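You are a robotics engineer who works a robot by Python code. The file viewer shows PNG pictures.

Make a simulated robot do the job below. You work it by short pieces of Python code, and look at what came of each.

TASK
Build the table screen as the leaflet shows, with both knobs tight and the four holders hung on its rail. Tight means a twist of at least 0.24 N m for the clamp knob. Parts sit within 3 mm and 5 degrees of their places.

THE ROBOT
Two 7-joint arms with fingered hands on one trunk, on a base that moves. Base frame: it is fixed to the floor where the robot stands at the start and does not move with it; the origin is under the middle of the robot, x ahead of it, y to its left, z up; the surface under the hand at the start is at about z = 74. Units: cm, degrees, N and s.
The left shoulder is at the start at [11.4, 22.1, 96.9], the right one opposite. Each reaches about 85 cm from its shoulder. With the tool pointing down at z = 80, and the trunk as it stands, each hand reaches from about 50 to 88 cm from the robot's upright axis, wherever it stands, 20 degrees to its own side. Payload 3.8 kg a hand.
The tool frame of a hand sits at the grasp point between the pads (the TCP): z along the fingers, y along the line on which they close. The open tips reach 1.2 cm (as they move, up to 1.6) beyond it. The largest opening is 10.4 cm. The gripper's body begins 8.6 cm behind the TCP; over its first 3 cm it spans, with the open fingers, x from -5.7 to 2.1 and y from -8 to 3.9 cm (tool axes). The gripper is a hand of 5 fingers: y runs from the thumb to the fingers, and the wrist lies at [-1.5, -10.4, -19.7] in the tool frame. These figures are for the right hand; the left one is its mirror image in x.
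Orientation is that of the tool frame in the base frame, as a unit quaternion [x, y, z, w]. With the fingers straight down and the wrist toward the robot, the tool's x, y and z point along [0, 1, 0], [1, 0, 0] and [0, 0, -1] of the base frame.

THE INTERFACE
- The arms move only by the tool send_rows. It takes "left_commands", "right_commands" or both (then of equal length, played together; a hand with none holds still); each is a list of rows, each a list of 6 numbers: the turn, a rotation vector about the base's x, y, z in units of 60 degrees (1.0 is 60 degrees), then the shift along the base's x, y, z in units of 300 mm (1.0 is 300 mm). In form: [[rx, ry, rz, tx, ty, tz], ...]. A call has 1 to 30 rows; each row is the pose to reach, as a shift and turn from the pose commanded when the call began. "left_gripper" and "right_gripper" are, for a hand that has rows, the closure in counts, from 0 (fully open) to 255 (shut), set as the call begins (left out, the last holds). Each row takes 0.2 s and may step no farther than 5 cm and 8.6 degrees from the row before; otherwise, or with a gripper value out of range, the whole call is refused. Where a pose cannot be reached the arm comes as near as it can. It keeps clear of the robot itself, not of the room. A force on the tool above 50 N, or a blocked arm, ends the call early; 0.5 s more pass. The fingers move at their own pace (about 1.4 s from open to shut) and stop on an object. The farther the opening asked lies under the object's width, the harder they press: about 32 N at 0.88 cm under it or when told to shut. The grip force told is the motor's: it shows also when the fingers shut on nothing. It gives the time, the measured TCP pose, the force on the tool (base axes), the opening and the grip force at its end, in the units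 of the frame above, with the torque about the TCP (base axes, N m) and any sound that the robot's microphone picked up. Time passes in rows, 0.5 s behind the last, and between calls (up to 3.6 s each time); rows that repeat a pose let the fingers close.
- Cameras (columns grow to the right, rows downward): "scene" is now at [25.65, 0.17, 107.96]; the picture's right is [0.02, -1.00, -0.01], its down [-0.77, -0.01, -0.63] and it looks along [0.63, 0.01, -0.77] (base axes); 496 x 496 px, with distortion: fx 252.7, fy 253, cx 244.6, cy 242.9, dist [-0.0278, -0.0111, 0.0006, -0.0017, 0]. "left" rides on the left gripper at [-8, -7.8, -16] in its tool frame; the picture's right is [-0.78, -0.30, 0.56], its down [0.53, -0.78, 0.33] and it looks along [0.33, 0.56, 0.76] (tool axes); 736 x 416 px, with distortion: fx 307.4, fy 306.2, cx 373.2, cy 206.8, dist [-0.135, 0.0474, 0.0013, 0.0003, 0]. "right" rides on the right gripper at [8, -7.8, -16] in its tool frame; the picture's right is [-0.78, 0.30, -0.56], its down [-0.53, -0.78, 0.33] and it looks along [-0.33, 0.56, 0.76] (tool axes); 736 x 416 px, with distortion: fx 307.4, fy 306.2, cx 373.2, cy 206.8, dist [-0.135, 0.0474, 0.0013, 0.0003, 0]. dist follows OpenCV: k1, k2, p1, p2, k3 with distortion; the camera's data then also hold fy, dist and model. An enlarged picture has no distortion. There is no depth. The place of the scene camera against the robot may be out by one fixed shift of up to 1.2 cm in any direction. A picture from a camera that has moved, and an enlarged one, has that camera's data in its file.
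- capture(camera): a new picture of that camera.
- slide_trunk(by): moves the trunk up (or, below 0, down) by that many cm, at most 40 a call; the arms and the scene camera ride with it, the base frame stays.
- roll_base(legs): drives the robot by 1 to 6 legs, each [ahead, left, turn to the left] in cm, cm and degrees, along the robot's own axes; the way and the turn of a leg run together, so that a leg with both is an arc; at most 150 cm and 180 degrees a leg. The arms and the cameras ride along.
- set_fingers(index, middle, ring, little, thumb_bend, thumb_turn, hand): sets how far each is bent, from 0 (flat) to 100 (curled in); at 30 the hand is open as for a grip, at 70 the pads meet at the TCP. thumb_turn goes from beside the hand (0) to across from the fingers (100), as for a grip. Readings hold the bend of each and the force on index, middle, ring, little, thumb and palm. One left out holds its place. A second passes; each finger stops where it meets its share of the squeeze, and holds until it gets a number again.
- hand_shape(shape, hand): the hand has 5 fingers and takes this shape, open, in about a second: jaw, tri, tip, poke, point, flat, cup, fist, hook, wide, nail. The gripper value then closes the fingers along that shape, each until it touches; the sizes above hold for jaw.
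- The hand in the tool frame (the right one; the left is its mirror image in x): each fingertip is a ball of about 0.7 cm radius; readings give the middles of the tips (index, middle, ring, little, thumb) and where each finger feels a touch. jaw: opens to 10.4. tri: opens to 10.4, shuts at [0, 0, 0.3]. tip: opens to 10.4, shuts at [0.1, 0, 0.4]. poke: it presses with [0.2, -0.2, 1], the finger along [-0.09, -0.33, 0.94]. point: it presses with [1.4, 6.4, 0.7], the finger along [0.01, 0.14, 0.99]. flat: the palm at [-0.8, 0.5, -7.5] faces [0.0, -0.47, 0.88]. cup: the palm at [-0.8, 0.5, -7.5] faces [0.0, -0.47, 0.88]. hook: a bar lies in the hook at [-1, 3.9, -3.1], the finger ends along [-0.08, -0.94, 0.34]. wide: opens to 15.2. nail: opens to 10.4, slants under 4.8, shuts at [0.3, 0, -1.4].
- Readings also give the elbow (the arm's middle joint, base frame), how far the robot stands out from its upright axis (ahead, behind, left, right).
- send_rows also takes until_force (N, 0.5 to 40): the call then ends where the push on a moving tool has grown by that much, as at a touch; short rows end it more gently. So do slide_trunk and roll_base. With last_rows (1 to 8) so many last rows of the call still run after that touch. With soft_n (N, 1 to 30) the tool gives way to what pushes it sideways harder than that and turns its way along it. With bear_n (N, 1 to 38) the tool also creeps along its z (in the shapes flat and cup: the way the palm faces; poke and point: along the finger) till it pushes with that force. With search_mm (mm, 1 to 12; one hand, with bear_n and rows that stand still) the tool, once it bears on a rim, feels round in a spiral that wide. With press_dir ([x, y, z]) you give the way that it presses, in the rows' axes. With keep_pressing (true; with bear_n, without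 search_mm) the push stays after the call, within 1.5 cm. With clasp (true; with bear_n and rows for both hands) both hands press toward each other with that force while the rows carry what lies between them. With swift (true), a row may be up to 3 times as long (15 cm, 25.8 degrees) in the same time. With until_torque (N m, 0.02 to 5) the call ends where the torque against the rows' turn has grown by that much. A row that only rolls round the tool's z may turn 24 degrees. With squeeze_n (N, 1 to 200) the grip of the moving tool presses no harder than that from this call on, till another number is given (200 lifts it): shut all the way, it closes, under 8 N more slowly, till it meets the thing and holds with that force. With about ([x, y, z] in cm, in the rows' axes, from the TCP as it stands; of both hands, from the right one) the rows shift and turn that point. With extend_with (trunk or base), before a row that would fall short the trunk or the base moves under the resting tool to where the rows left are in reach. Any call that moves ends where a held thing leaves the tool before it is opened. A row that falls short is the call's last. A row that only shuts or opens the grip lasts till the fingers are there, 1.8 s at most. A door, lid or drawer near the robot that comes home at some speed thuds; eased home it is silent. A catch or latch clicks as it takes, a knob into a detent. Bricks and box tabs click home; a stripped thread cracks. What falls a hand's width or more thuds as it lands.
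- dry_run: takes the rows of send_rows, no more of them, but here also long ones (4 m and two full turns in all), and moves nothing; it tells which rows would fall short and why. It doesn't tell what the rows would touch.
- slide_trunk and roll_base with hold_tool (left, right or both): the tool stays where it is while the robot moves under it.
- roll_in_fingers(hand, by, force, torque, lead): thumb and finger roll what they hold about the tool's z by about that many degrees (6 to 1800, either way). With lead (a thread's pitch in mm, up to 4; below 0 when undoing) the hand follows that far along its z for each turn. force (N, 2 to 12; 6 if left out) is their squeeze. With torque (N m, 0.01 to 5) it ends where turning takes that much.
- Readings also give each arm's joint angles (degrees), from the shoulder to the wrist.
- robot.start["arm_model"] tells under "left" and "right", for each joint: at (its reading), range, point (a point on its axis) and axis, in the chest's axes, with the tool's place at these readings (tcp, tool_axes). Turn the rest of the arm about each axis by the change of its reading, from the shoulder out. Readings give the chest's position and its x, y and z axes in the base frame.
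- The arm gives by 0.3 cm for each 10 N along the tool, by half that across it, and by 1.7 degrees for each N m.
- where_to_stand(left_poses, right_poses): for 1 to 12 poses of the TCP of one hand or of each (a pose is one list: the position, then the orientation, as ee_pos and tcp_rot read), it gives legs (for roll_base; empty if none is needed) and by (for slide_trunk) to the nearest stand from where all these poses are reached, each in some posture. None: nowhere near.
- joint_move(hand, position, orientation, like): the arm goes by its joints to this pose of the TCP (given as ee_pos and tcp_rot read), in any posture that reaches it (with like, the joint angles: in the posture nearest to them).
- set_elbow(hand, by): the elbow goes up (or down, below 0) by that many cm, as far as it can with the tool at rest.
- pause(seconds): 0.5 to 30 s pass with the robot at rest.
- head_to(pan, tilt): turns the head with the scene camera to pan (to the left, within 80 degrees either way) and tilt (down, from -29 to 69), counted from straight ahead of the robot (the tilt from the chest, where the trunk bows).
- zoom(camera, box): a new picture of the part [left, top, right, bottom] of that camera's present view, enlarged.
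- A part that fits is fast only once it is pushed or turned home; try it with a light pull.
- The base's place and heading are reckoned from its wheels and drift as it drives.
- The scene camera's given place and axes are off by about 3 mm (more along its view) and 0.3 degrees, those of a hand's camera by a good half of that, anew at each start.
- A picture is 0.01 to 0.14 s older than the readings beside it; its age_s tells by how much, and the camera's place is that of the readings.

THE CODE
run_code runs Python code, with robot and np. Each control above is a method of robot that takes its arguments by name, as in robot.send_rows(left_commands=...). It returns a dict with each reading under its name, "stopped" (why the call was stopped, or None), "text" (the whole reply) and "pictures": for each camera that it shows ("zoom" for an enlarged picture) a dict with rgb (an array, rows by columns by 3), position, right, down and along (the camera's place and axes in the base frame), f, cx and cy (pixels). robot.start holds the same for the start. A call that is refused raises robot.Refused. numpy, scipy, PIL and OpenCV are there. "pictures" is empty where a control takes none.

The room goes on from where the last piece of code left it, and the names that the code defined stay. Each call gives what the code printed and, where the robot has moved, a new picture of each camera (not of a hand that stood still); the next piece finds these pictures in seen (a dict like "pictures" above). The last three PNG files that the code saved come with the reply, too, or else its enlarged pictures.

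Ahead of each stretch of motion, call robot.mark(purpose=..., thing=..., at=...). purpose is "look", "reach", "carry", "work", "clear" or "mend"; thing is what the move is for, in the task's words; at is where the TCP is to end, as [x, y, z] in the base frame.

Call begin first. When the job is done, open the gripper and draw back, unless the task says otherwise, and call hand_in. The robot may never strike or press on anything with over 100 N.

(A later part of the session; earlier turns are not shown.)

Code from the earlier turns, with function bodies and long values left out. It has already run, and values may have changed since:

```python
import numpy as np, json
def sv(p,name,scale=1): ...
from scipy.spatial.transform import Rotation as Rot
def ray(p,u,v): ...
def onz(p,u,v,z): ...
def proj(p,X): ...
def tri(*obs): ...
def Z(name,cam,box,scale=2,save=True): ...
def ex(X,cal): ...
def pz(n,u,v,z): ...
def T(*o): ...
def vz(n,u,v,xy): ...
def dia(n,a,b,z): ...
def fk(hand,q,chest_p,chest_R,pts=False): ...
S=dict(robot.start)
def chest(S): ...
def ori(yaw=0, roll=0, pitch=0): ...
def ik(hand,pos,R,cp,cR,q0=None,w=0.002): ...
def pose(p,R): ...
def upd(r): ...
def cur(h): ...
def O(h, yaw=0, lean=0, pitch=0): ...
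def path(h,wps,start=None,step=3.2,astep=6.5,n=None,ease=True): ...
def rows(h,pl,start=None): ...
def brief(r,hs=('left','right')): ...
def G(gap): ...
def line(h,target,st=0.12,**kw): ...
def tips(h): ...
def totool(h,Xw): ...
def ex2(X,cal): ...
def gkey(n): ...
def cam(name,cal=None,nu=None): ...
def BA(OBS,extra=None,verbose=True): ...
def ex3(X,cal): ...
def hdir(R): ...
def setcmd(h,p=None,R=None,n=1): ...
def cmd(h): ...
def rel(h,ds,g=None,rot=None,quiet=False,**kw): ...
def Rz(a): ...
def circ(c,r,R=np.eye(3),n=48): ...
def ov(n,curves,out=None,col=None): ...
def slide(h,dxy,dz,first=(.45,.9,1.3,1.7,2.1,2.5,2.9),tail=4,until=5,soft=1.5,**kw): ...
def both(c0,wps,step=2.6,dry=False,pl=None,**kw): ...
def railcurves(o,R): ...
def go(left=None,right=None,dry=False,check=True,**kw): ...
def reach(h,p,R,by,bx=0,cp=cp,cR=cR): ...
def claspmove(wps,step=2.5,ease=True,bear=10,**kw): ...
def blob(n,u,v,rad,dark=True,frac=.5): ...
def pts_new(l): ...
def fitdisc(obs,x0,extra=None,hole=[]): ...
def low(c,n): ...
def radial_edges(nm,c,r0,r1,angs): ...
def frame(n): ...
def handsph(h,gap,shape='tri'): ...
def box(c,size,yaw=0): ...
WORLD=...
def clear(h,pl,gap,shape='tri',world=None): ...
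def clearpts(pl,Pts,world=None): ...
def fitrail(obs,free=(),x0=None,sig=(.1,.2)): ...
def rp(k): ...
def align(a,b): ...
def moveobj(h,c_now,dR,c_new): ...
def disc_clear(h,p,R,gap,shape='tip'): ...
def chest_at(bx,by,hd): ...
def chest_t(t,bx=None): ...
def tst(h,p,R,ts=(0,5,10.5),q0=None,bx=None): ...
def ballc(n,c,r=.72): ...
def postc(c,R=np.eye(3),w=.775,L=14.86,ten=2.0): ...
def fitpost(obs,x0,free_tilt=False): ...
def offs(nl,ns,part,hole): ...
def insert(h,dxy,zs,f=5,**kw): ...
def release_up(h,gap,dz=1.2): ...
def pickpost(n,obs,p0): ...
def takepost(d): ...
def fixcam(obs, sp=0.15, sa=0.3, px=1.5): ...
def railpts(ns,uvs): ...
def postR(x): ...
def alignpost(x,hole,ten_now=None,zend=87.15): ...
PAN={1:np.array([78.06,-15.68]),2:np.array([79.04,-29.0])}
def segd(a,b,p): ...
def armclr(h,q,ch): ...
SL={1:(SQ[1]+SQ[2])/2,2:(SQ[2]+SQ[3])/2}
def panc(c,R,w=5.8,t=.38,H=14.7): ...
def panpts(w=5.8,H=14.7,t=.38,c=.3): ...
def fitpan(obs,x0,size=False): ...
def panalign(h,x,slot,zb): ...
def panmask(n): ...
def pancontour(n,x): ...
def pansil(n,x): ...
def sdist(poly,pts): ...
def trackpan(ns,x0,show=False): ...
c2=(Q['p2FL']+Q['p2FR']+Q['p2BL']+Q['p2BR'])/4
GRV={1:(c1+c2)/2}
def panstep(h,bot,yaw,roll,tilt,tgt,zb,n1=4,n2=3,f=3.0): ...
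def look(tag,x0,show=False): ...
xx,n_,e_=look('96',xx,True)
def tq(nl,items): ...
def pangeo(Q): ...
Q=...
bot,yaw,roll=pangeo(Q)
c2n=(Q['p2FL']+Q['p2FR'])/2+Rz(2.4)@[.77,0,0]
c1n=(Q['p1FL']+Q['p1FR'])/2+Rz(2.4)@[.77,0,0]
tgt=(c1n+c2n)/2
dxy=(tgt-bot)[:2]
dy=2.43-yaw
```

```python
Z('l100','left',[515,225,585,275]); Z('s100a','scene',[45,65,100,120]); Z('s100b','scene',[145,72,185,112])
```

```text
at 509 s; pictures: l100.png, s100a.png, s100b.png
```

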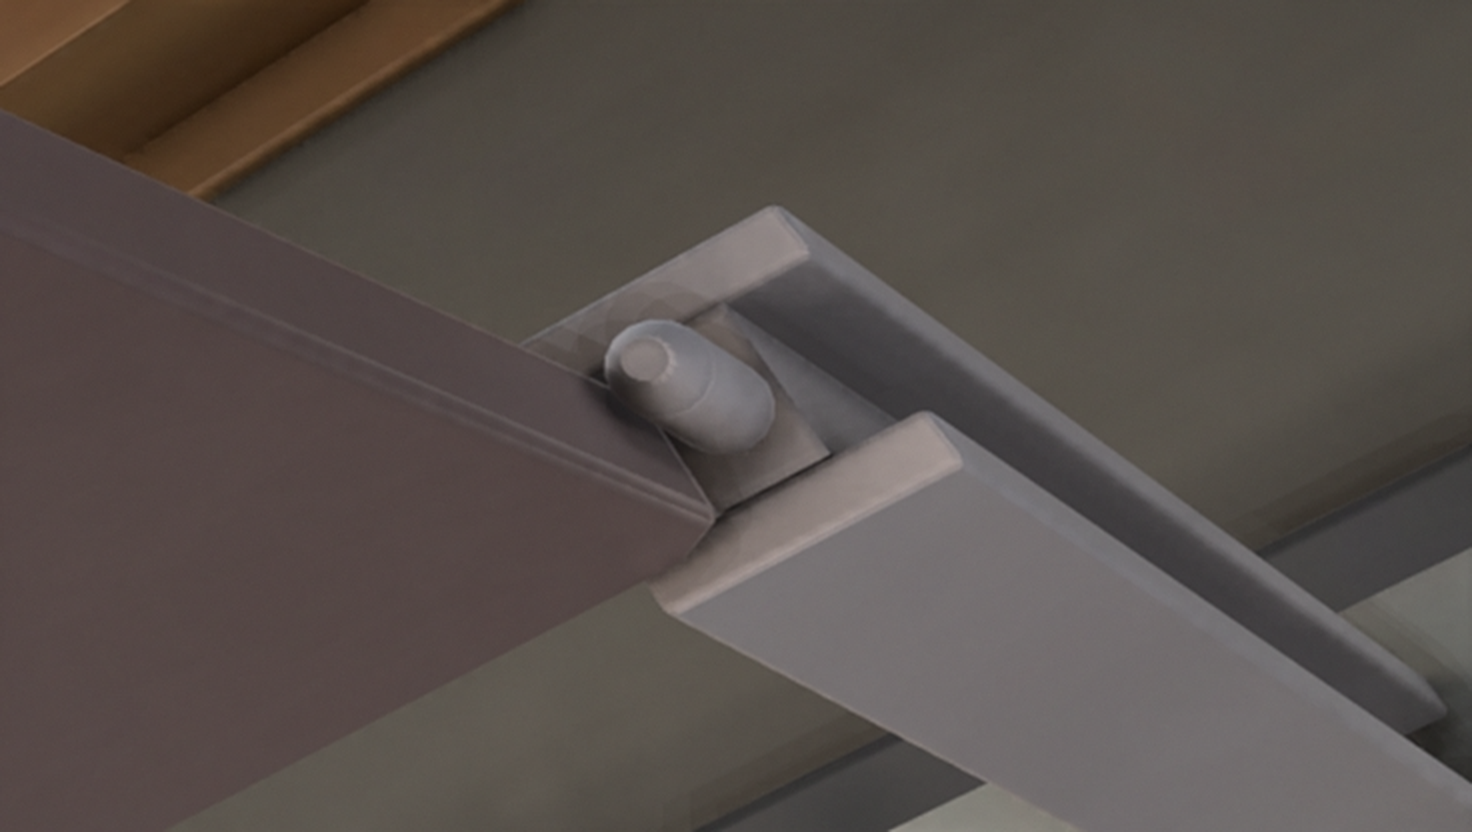

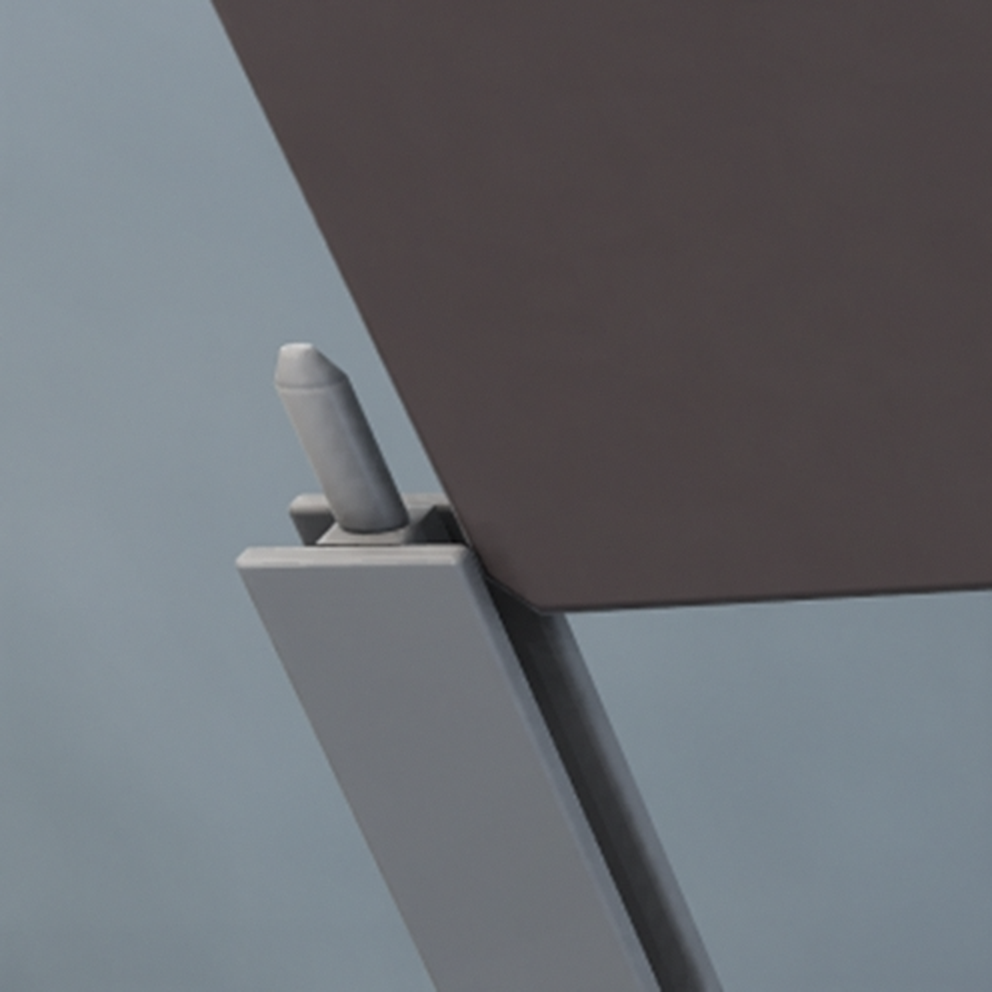

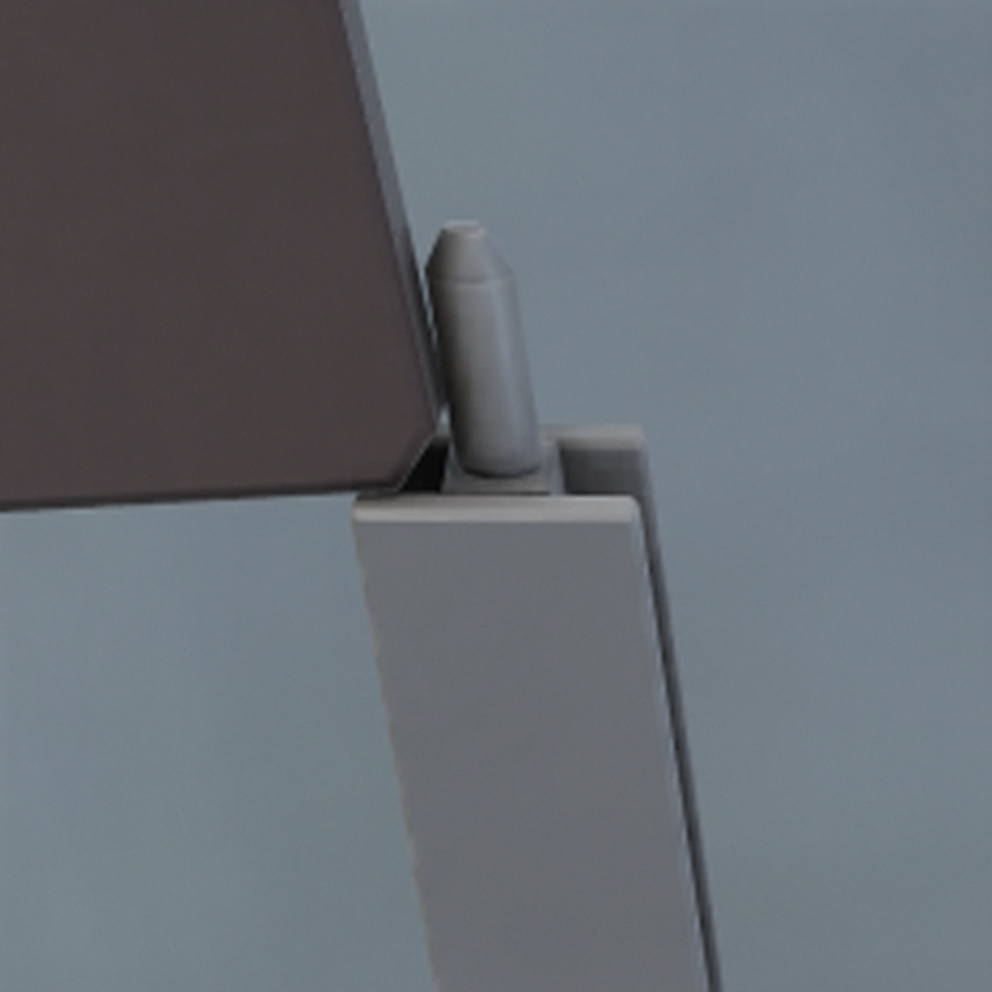

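```python
Q=tq('l100',(('p2FL',(673,617),'s100b',(354,520)),('p2FR',(965,465),'s100b',(633,521)),('p2BR',(775,205),'s100b',(642,426)),('BRb',(715,520),'s100b',(436,432)),('BRa',(686,562),'s100b',(397,494))))
Q.update(tq('l99',(('p1FL',(329,684),'s100a',(237,570)),('p1FR',(392,648),'s100a',(461,567)))))
PD=[5.82,14.73,.35,.28]
obs=[('l100','BRb',(715,520)),('l100','BRa',(686,562)),('s100b','BRb',(436,432)),('s100b','BRa',(397,494)),('s100a','BLa',(543,614)),('s100a','BLb',(484,575))]+[('l99',k,uv) for k,uv in dict(TRa=(351,97),TRb=(388,91),kTRa=(327,44),kTRb=(364,36)).items()]
x,e=fitpan(obs,xx,False); print(x.round(2),e); M=panpts(*PD); print({k:(x[:3]+postR(x)@M[k]).round(2) for k in ('BLa','BLb','BRa','BRb')})
print('groove2',(Q['p2FL']+Q['p2FR'])/2+Rz(2.4)@[.77,0,0],'groove1',(Q['p1FL']+Q['p1FR'])/2+Rz(2.4)@[.77,0,0])
```

```text
p2FL [ 60.79 -17.67 101.57] [0.03, 0.03]
p2FR [ 60.86 -19.22 101.56] [0.03, 0.03]
p2BR [ 62.42 -19.15 101.59] [0.02, 0.02]
BRb [ 61.02 -18.17 101.95] [0.04, 0.04]
BRa [ 60.98 -17.89 101.65] [0.04, 0.04]
p1FL [ 60.28  -4.98 101.54] [0.03, 0.03]
p1FR [ 60.39  -6.56 101.53] [0.01, 0.01]
[ 61.6  -11.53 116.05   0.85  -3.19   1.32   5.82  14.73   0.35   0.28] [  4.3   0.2   3.9  -6.  -11.   -1.3  -9.2  -4.9   0.7   2.5   3.8   3.8
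   1.2  -0.2   2.5  -2.6   2.9  -0.6   3.2  -0.7]
{'BLa': array([ 60.82,  -6.82, 101.05]), 'BLb': array([ 60.83,  -6.53, 101.32]), 'BRa': array([ 60.99, -17.88, 101.67]), 'BRb': array([ 61.01, -18.15, 101.96])}
groove2 [ 61.59  -18.413 101.564] groove1 [ 61.104  -5.738 101.539]
at 509 s; pictures: none, as the robot has not moved
```

```python
def panrows(h,x,seq):
    Rp=postR(x); bot=x[:3]+Rp@np.array([0,0,-PD[1]]); p,R=cur(h); ds=[]; rs=[]
    for b,yaw,roll,tilt in seq:
        dR=postR([0,0,0,yaw,roll,tilt])@Rp.T; ds.append(np.array(b)+dR@(p-bot)-p); rs.append(np.degrees(Rot.from_matrix(dR).as_rotvec()))
    return ds,rs
seq=[((61.28,-12.26,101.50),1.5,-3.0,1.2),((61.35,-12.14,101.56),2.5,-2.8,1.0),((61.38,-12.10,101.54),2.8,-2.6,.9),((61.38,-12.08,101.42),2.8,-2.2,.9),((61.38,-12.07,101.26),2.8,-1.8,.8),((61.38,-12.06,101.05),2.7,-1.3,.7),((61.38,-12.05,100.8),2.6,-.8,.6),((61.38,-12.04,100.4),2.5,-.4,.5),((61.38,-12.03,99.8),2.4,0,.4),((61.38,-12.02,99.0),2.4,0,.3)]
ds,rs=panrows('left',x,seq); print(np.round(ds,2).tolist())
setcmd('left')
r=rel('left',ds,rot=rs,until_force=3.2)
Z('l101','left',[415,195,595,345]); Z('s101','scene',[45,30,185,170])
```

```text
[[-0.01, 0.04, 0.15], [0.02, 0.11, 0.21], [0.02, 0.1, 0.2], [0.02, 0.02, 0.08], [0.0, -0.06, -0.08], [-0.02, -0.17, -0.29], [-0.05, -0.29, -0.54], [-0.07, -0.37, -0.94], [-0.1, -0.46, -1.54], [-0.12, -0.45, -2.34]]
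t 511.7 stopped: None
  left [61.29, -12.22, 112.75] F [-0.3, 0.5, -0.7] M [-0.04, 0.01, 0.02] gap 0.36 gf 5.4 ff [3.3, 0.0, 0.1, 0.0, 3.4, 0.1]
   > left_touch: [[-0.2, 0.37, 0.32], -, -, -, [-0.07, -0.44, 0.19]]
   > left joints allow a turn about the tool's z of: [90.0, -70.0]
at 512 s; pictures: scene, left, l101.png, s101.png
```

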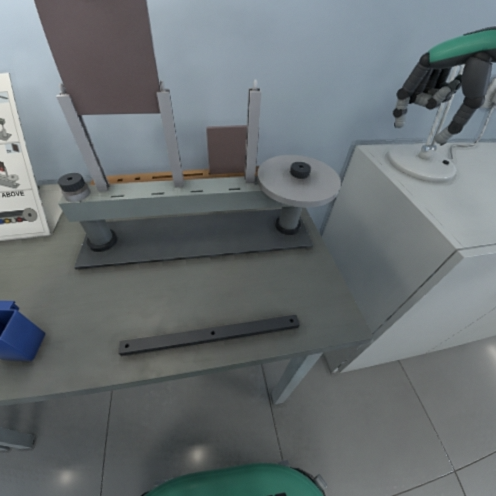

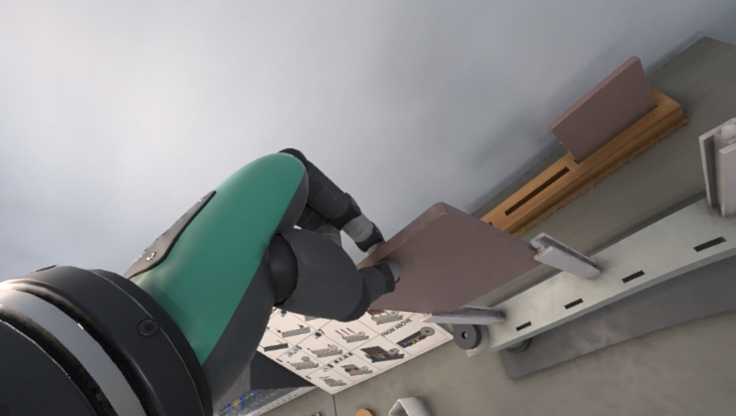

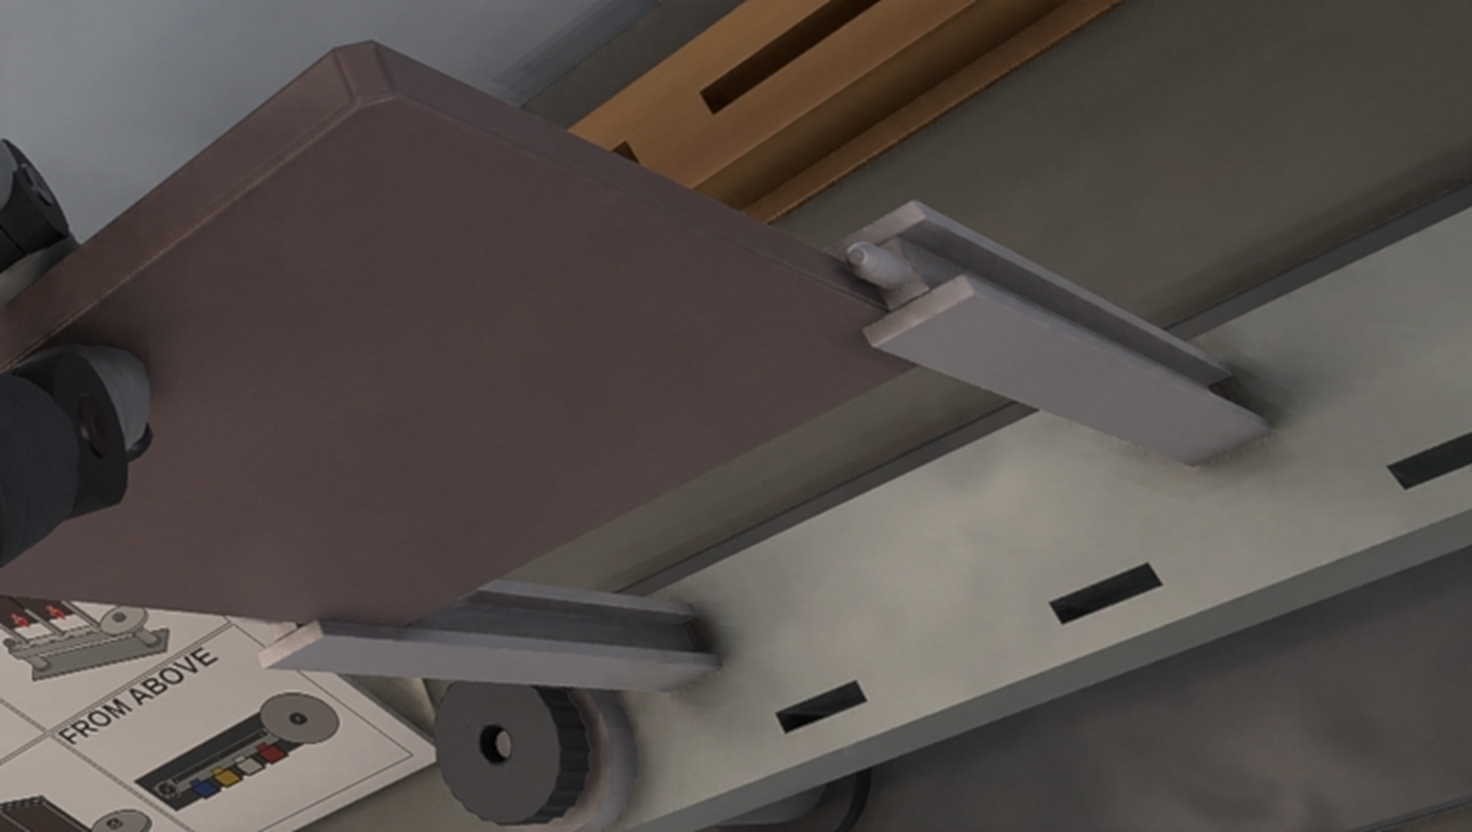

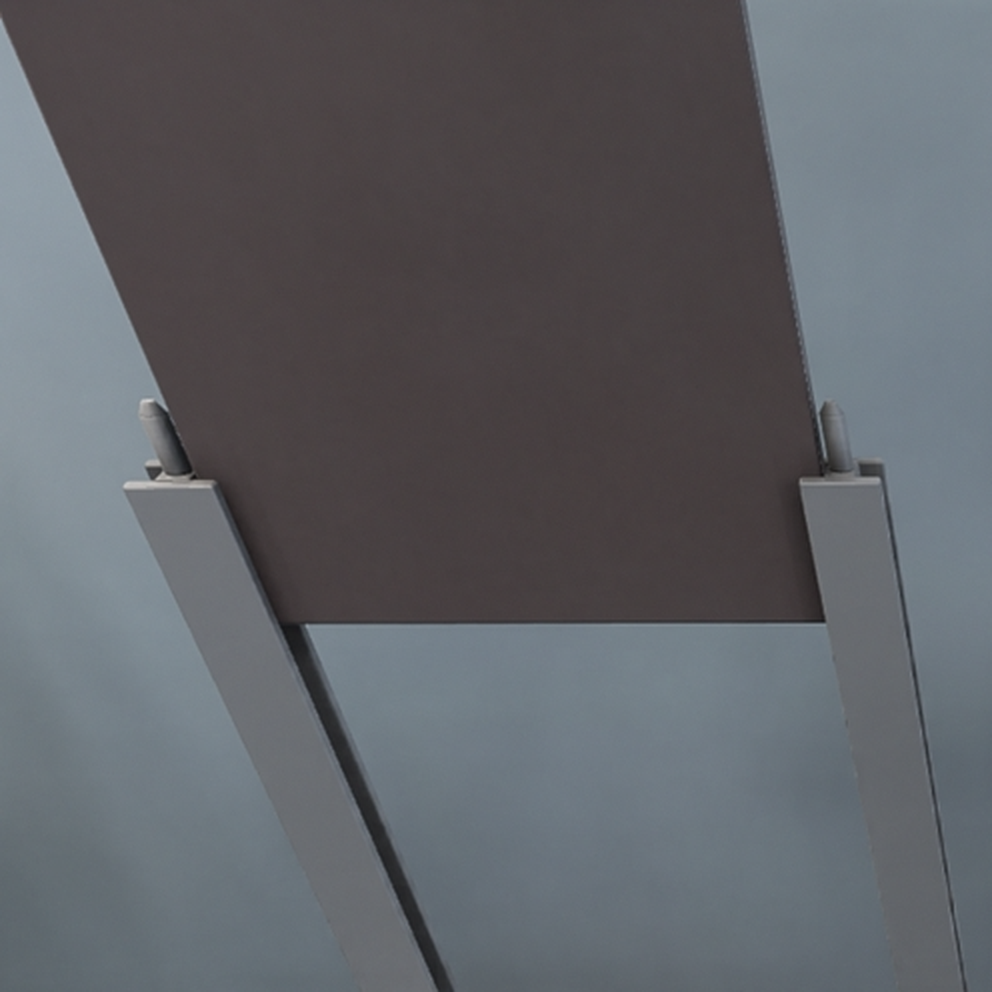

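```python
zs=list(np.linspace(.5,11.6,23))+[11.9,12.15,12.4,12.65,12.9]
r=rel('left',[[0.05*min(1,z/4),0.08*min(1,z/4),-z] for z in zs],until_force=3.5)
Z('l102','left',[335,130,635,380]); Z('s102','scene',[55,70,195,210])
```

```text
t 517.8 stopped: stopped in row 28 (left hand): the force on the tool changed by as much as was asked; the commanded pose now lies on the row's line, as far along as the tool got
  left [61.34, -12.33, 100.62] F [-0.4, 1.1, 1.6] M [0.0, -0.03, 0.02] gap 0.36 gf 5.3 ff [3.5, 0.0, 0.0, 0.0, 3.3, 0.0]
   > left_touch: [[-0.09, 0.4, 0.31], -, -, -, [-0.12, -0.42, 0.19]]
   > left joints allow a turn about the tool's z of: [120.0, -90.0]
   > stopped in row 28 (left hand): the force on the tool changed by as much as was asked; the commanded pose now lies on the row's line, as far along as the tool got
at 518 s; pictures: scene, left, l102.png, s102.png
```

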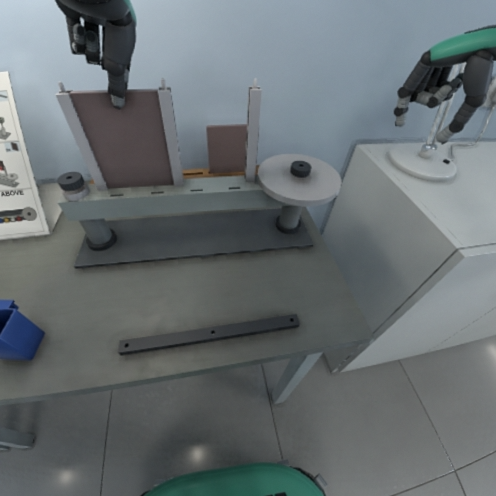

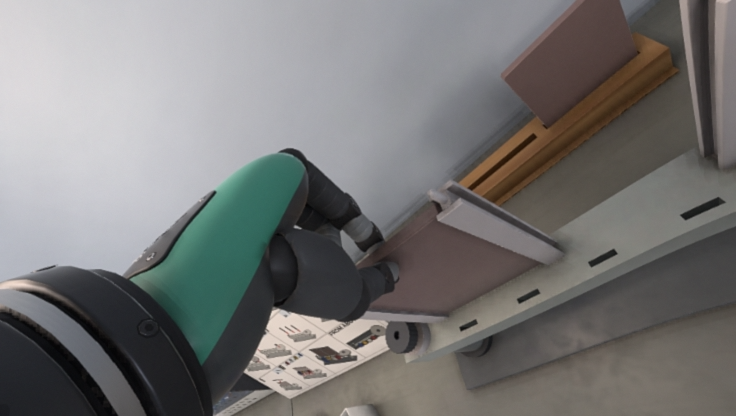

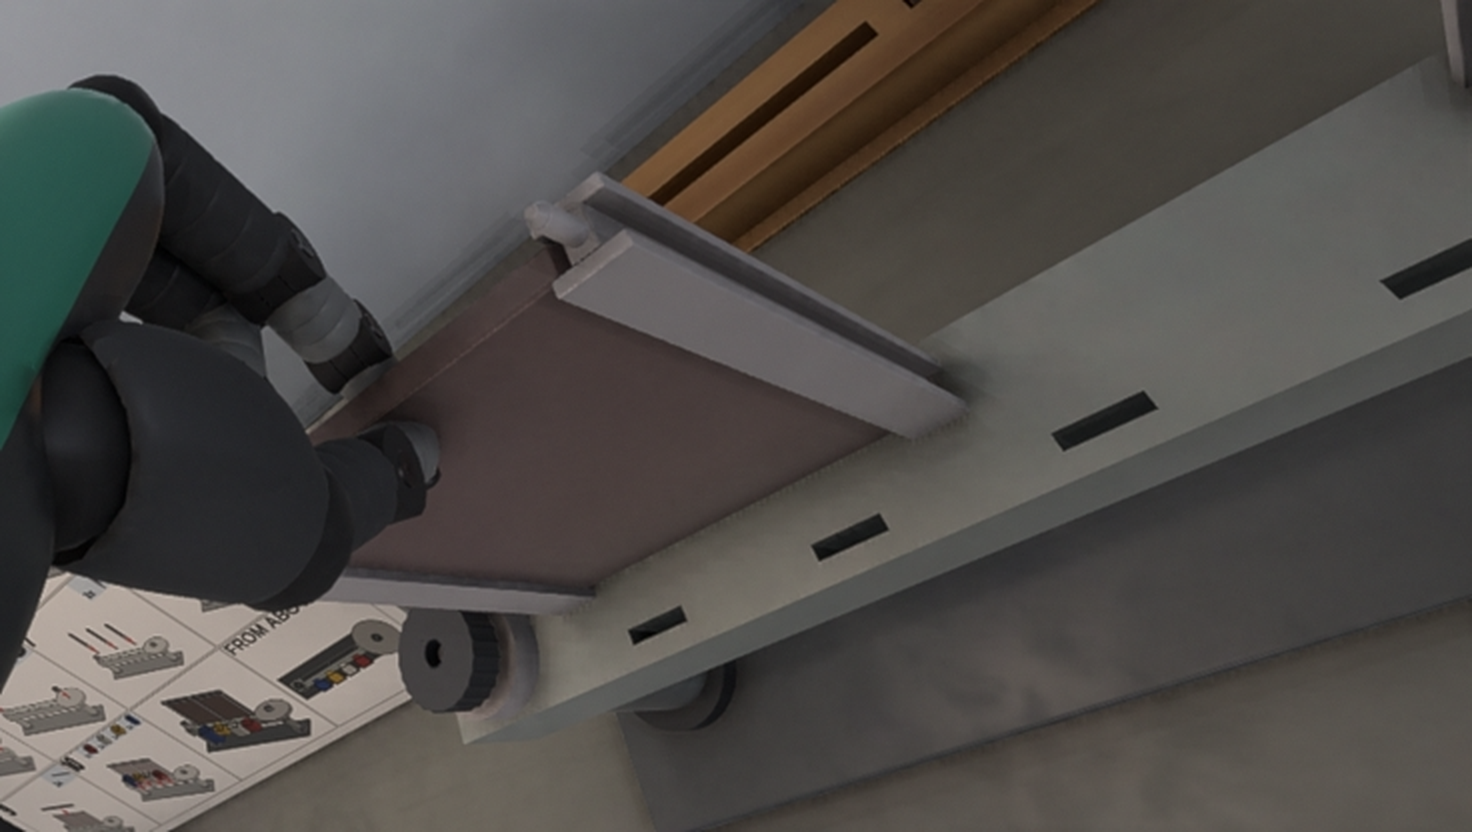

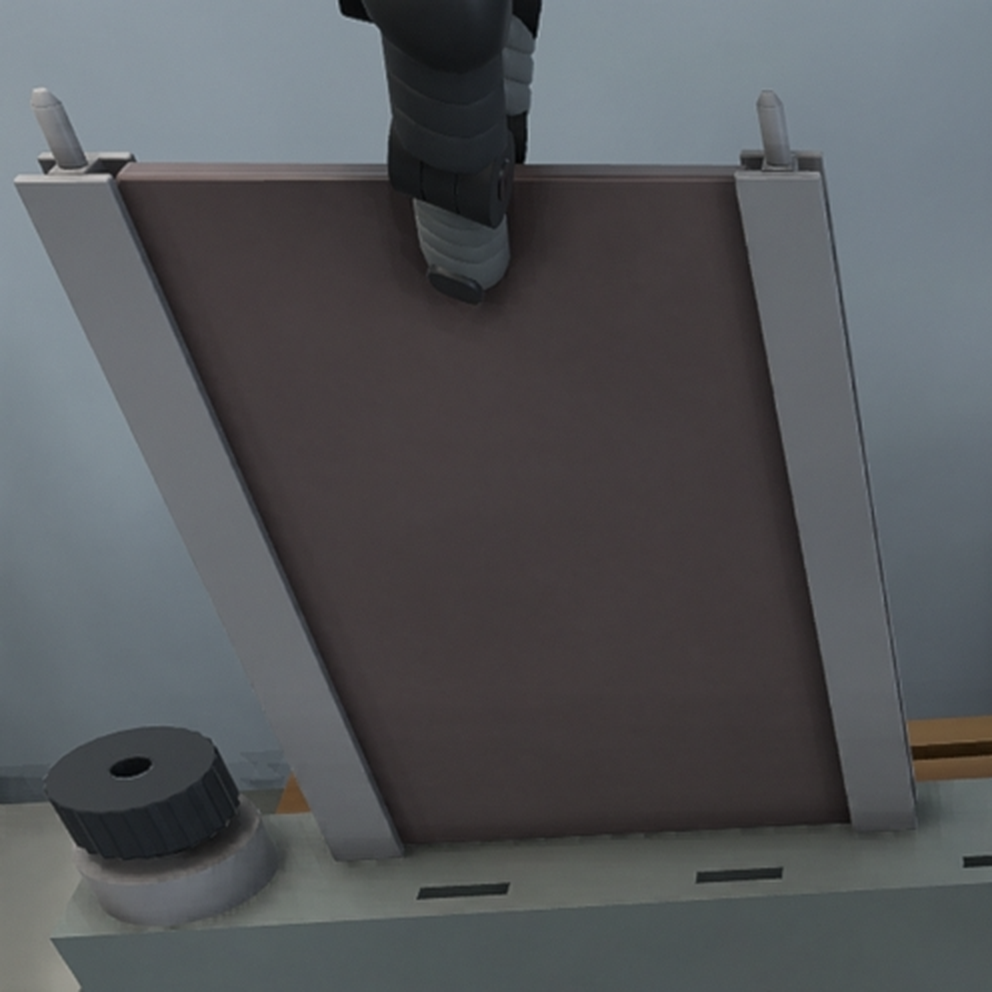

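```python
WORLD['panA']=box(np.r_[SL[1][:2],94.05],[.8,11.7,14.75],2.4); W3={k:v for k,v in WORLD.items() if k.startswith('post') or k=='panA'}
robot.mark(purpose='clear',thing='left panel',at=[53,3,101])
release_up('left',3.0)
p,R=cmd('left')
wl=[(p+[0,0.4,2.6],O('left',2,12)),(np.array([57.5,-7,106.]),O('left',0,8)),(np.array([53,3,101.]),O('left',-5,5,10))]
wr=[(np.array([62,-47,103.]),O('right',24)),(np.array([72,-36,103.]),O('right',10)),(np.array([78,-30,97.5]),O('right',4)),(np.r_[PAN[2]+[0,-.08],91.6],O('right',4))]
print(clear('left',path('left',wl)[2:],3,'tip',W3),clear('right',path('right',wr)+[(np.r_[PAN[2],88.2],O('right',4))],3,'tip',W3))
robot.mark(purpose='reach',thing='right panel',at=[79.04,-29.0,88.2])
r=go(left=wl,right=wr,rg=G(3.0),step=3.2); print(S['right_elbow'],S['right_joint angles'],armclr('right',S['right_joint angles'],chest(S)))
Z('r103','right',[200,150,400,330],save=False); Z('s103','scene',[190,85,270,165],save=False)
t=tips('right'); ov('s103',[ballc('s103',t[0]),ballc('s103',t[4])]+panc(np.r_[PAN[2],89.45],Rz(4))); ov('r103',panc(np.r_[PAN[2],89.45],Rz(4)))
```

```text
{'post1': (2.2, 8), 'panA': (1.5, 4)} {'post3': (3.2, 21)}
t 523.8 stopped: None
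  left [52.96, 3.19, 100.95] F [0.7, -0.1, -0.7] M [-0.02, -0.02, 0.0] gap 2.85 gf 0.1 ff [0.0, 0.0, 0.0, 0.1, 0.0, 0.0]
  right [79.16, -29.05, 91.64] F [0.1, 0.4, 0.1] M [0.0, -0.03, -0.04] gap 2.84 gf 0.0 ff [0.0, 0.0, 0.0, 0.0, 0.1, 0.1]
   > left joints allow a turn about the tool's z of: [190.0, -150.0]
   > right joints allow a turn about the tool's z of: [30.0, -30.0]
  err left [-0.04  0.19 -0.05] 0.33 q [104.0, 74.8, -54.4, 121.8, 78.6, -79.2, 42.2]
  err right [0.12 0.03 0.04] 0.44 q [103.9, 2.7, -47.4, 36.9, 37.7, -76.0, 21.9]
[39.47, -43.14, 101.77] [103.9, 2.7, -47.4, 36.9, 37.7, -76.0, 21.9] (array([ 39.529, -43.101, 101.627]), array([ 68.608, -31.156, 111.403]), np.float64(7.12996516781699))
at 524 s; pictures: scene, right, left, s103_o.png, r103_o.png
```

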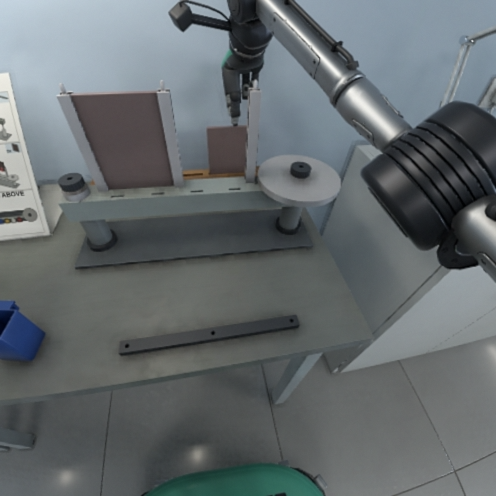

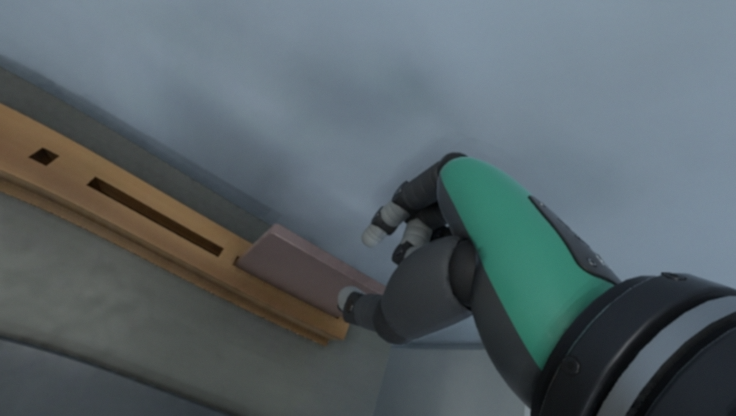

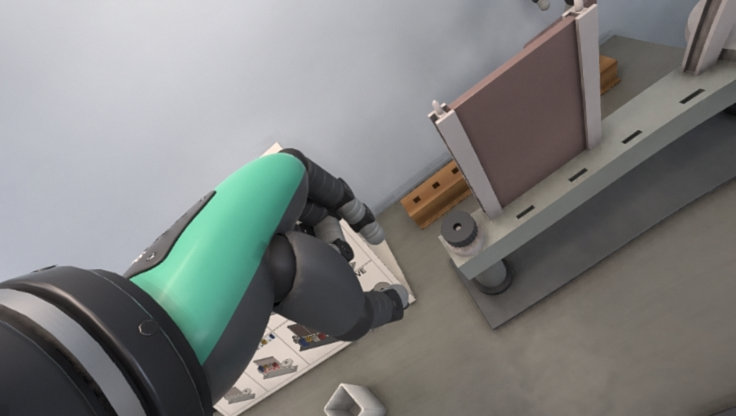

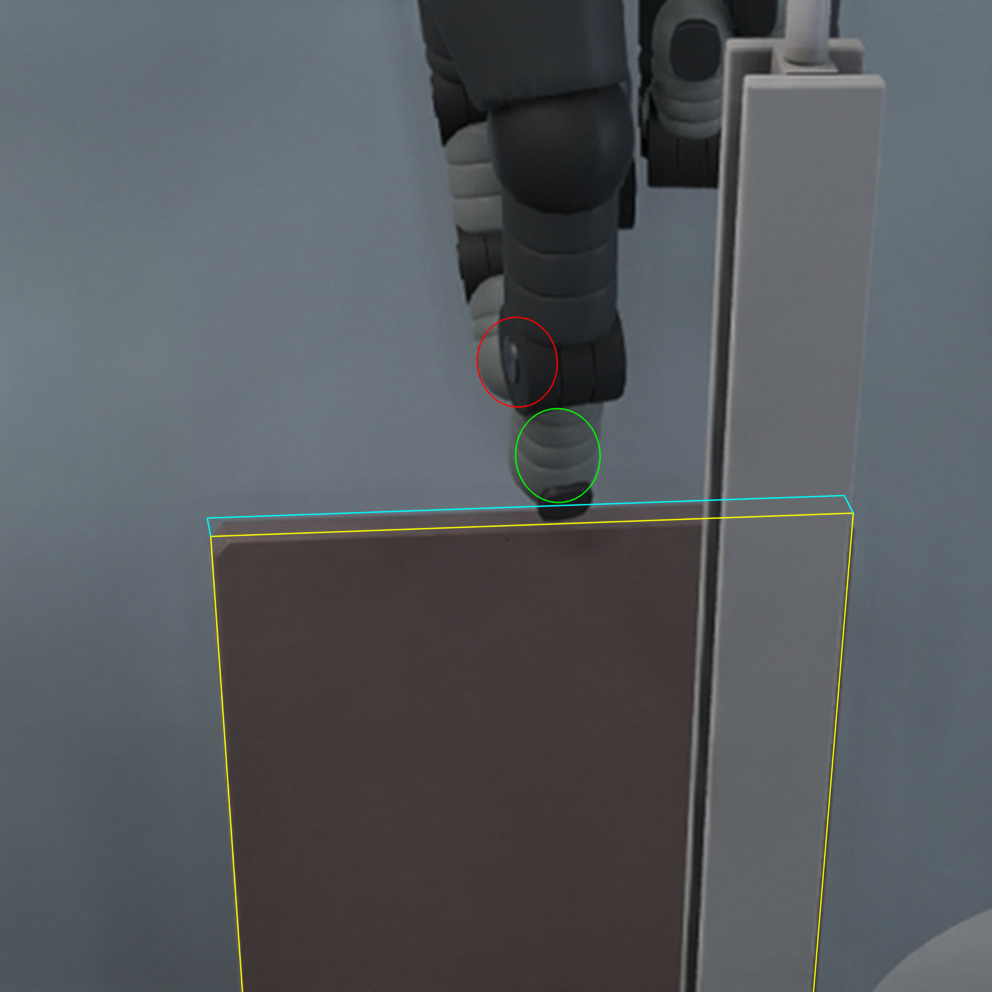

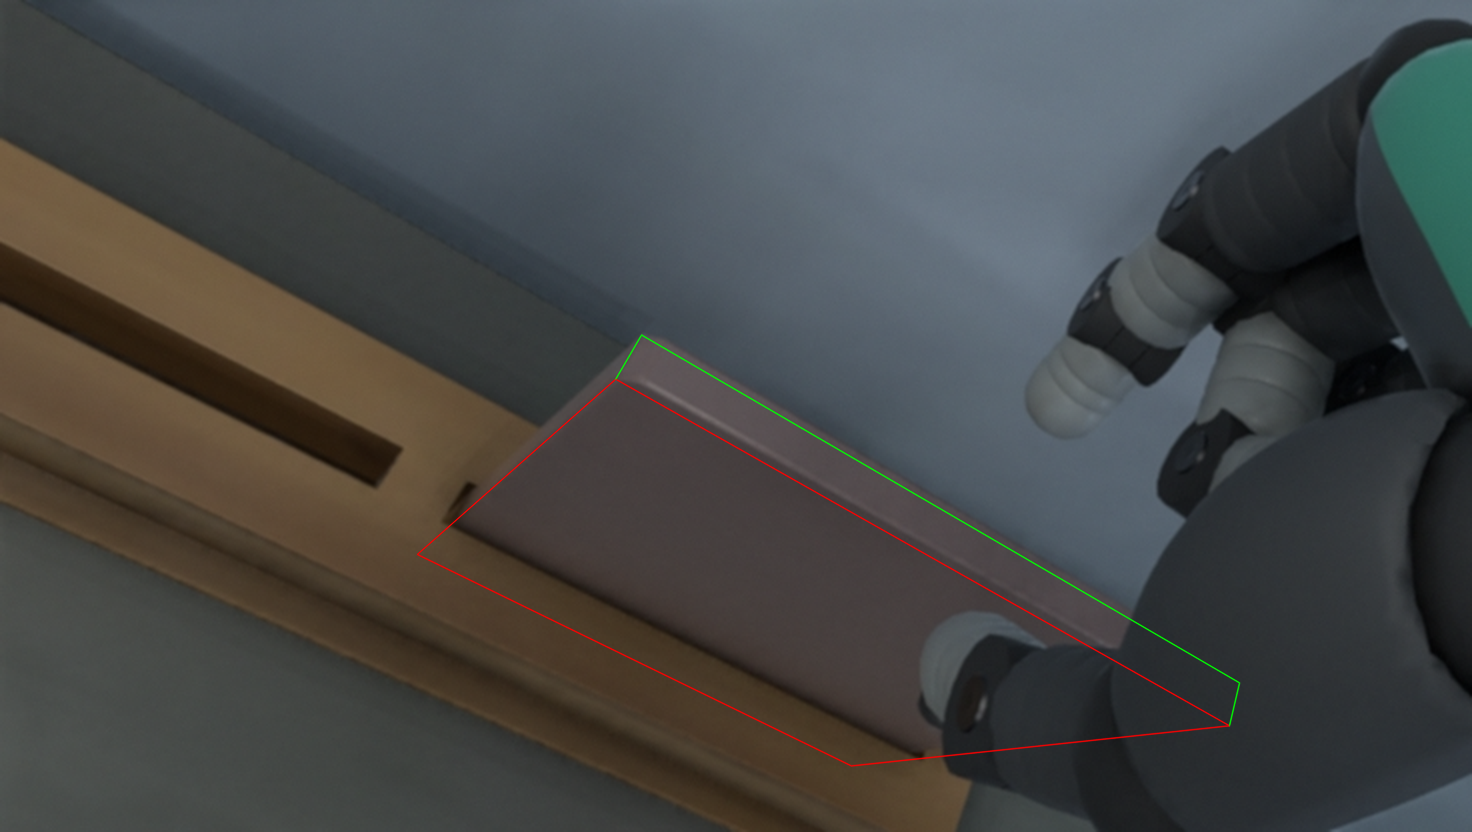

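```python
d=np.array([0.0,0.0,88.35-91.6])
r=rel('right',[d*s for s in (.2,.5,.75,.92,1)],until_force=4,quiet=True); assert not r['stopped'],r['stopped']
r=rel('right',[[0,0,0]]*2,g=255,squeeze_n=5); print(S['right_fingertips'],armclr('right',S['right_joint angles'],chest(S)))
assert 0.1<S['right_finger_gap']<1.1 and min(S['right_finger forces'][0],S['right_finger forces'][4])>2
robot.mark(purpose='carry',thing='right panel',at=[61.9,-24.4,100.4])
r=rel('right',[[0,0,z] for z in (.3,.9,1.7,2.6,3.5,4.4,5.2)],until_force=8)
Z('r104','right',[180,170,400,370]); Z('s104','scene',[175,70,295,190])
```

```text
t 527.9 stopped: None
  right [79.01, -29.09, 88.44] F [0.5, -1.0, 1.0] M [0.0, 0.0, 0.0] gap 0.0 gf 4.4 ff [7.0, 0.0, 0.0, 0.0, 6.7, 0.1]
   > left_mean force: [-0.06, 0.18, 0.12]
   > right_mean force: [0.22, -0.17, 0.38]
   > right_touch: [[0.27, -0.08, 0.3], -, -, -, [0.05, -0.75, 0.28]]
   > right joints allow a turn about the tool's z of: [30.0, -30.0]
[[0.16, 0.4, 0.5], [-0.88, -0.42, -5.45], [-2.56, -0.63, -6.25], [-3.52, -0.66, -6.7], [0.01, -1.44, 0.5]] (array([ 39.454, -43.807,  99.469]), array([ 68.567, -31.167, 108.211]), np.float64(4.790701271661094))
Traceback (most recent call last):
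  File "code148", line 4, in <module>
    assert 0.1<S['right_finger_gap']<1.1 and min(S['right_finger forces'][0],S['right_finger forces'][4])>2
           ^^^^^^^^^^^^^^^^^^^^^^^^^^^^^^^^^^^^^^^^^^^^^^^^^^^^^^^^^^^^^^^^^^^^^^^^^^^^^^^^^^^^^^^^^^^^^^^^
AssertionError
at 528 s; pictures: scene, right
```

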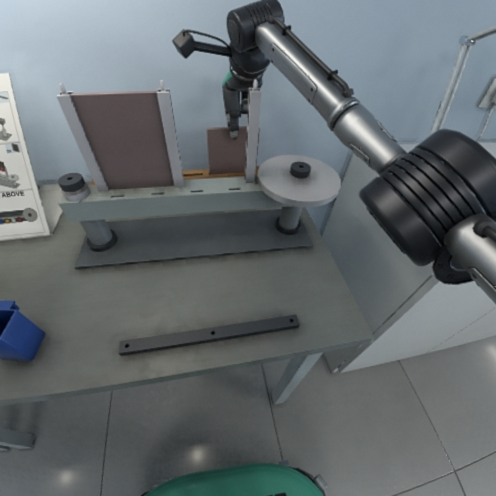

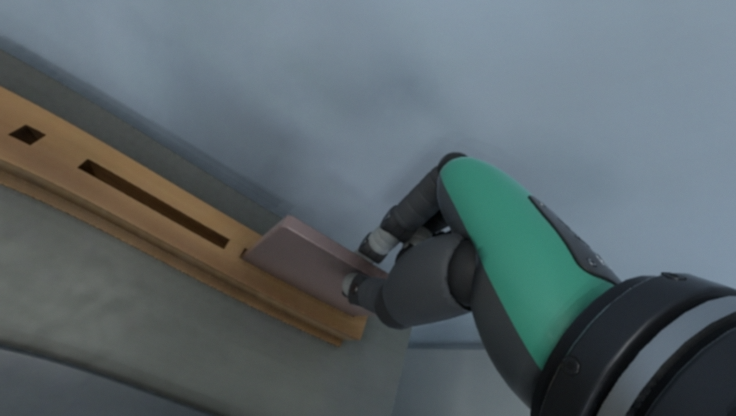

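```python
Z('r104','right',[230,180,430,340],save=False); Z('s104','scene',[190,95,270,175],save=False)
t=tips('right'); print(t[[0,4]]); ov('s104',[ballc('s104',t[0]),ballc('s104',t[4])]+panc(np.r_[PAN[2],89.45],Rz(4))); ov('r104',[ballc('r104',t[0]),ballc('r104',t[4])]+panc(np.r_[PAN[2],89.45],Rz(4)))
```

```text
[[ 79.401 -28.907  87.941]
 [ 77.574 -29.174  87.934]]
at 528 s; pictures: s104_o.png, r104_o.png
```

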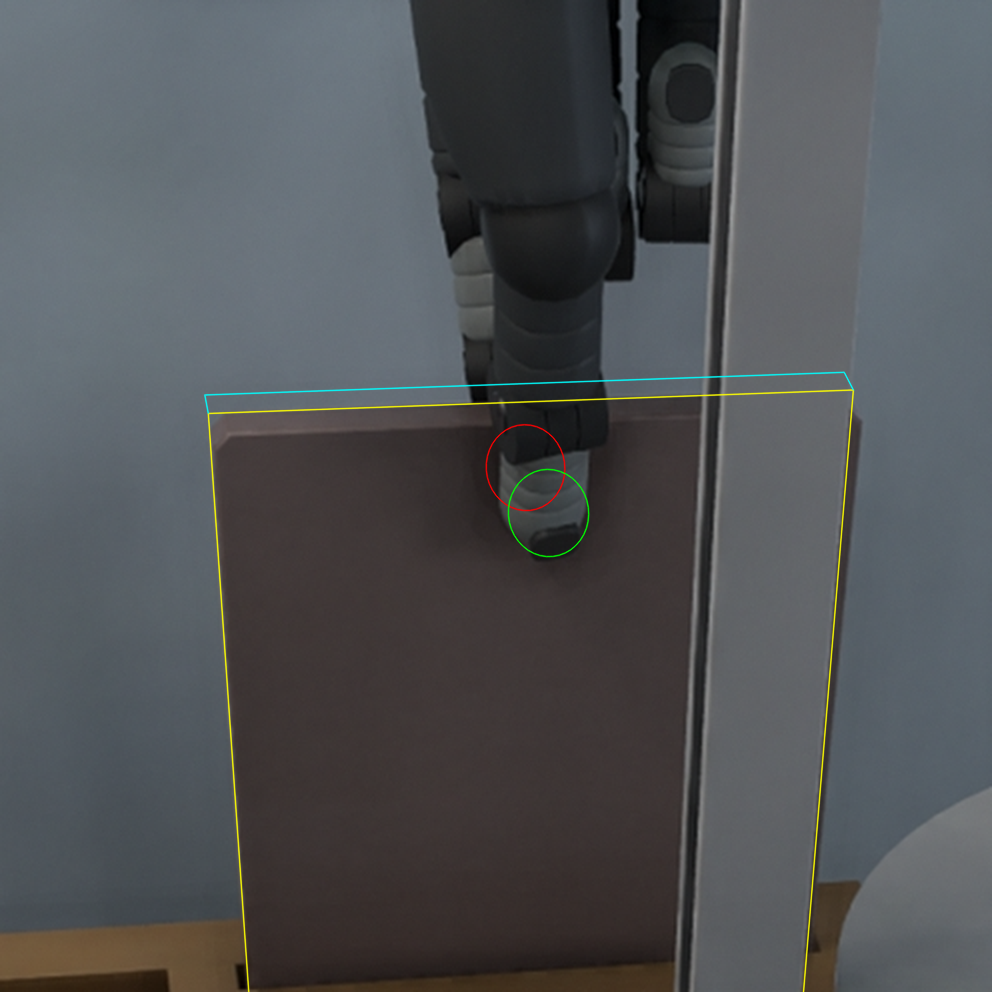

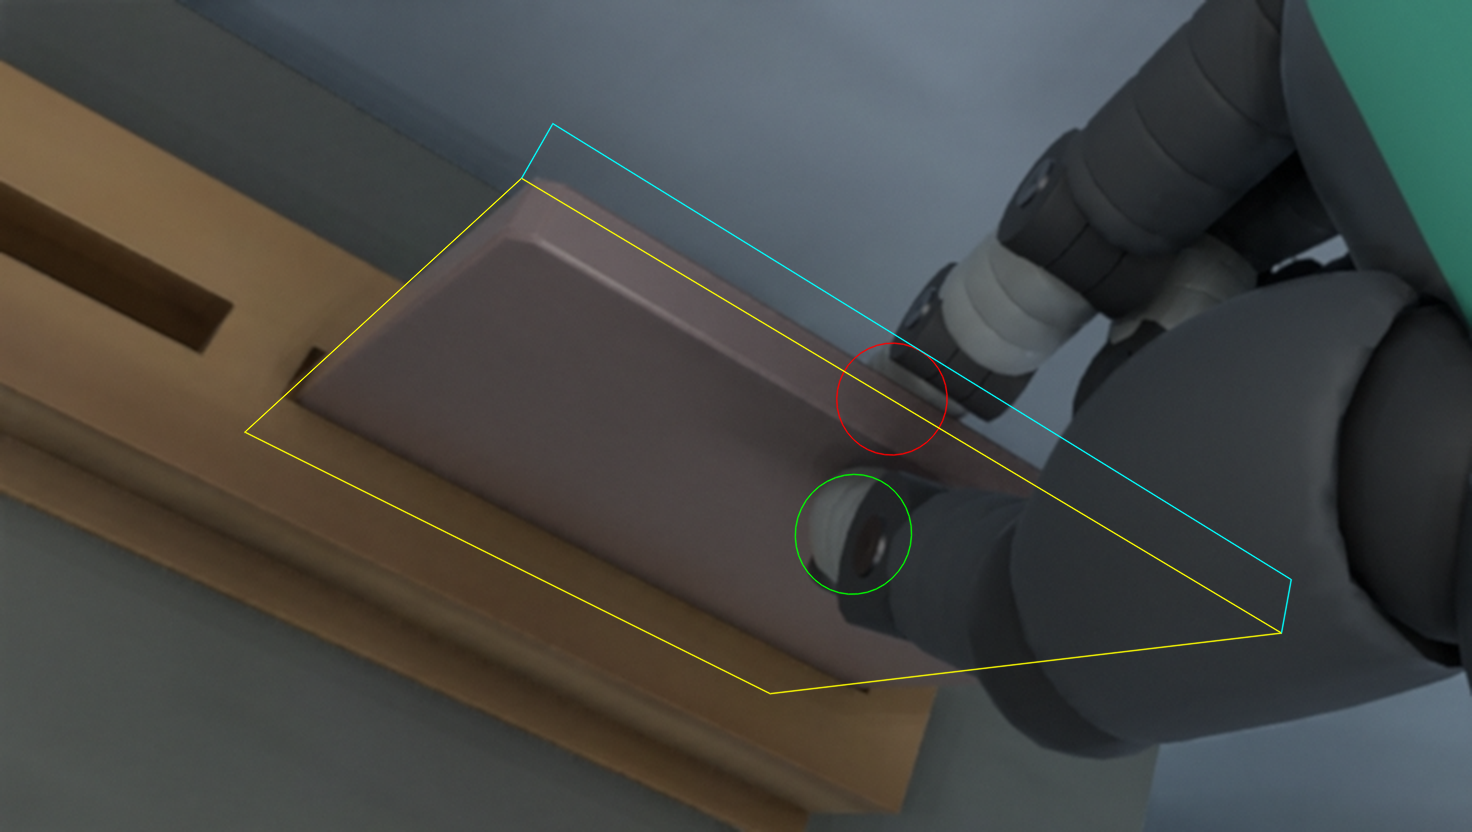

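```python
robot.mark(purpose='carry',thing='right panel',at=[61.9,-24.4,100.4])
r=rel('right',[[-0.03*z,0,z] for z in (.3,.9,1.7,2.6,3.5,4.4,5.2)],until_force=8); print(S['right_fingertips'])
Z('r105','right',[180,170,400,370]); Z('s105','scene',[175,70,295,190])
```

```text
t 530.7 stopped: None
  right [79.01, -29.01, 93.45] F [0.3, 0.2, -1.3] M [-0.01, 0.02, -0.01] gap 0.0 gf 5.3 ff [6.4, 0.0, 0.0, 0.1, 6.5, 0.1]
   > right_touch: [[0.24, 0.0, 0.42], -, -, -, [0.03, -0.77, 0.41]]
   > right joints allow a turn about the tool's z of: [20.0, -30.0]
[[0.16, 0.4, 0.5], [-0.92, -0.31, -5.76], [-2.65, -0.46, -6.46], [-3.74, -0.63, -6.89], [-0.03, -1.32, 0.32]]
at 531 s; pictures: scene, right, r105.png, s105.png
```

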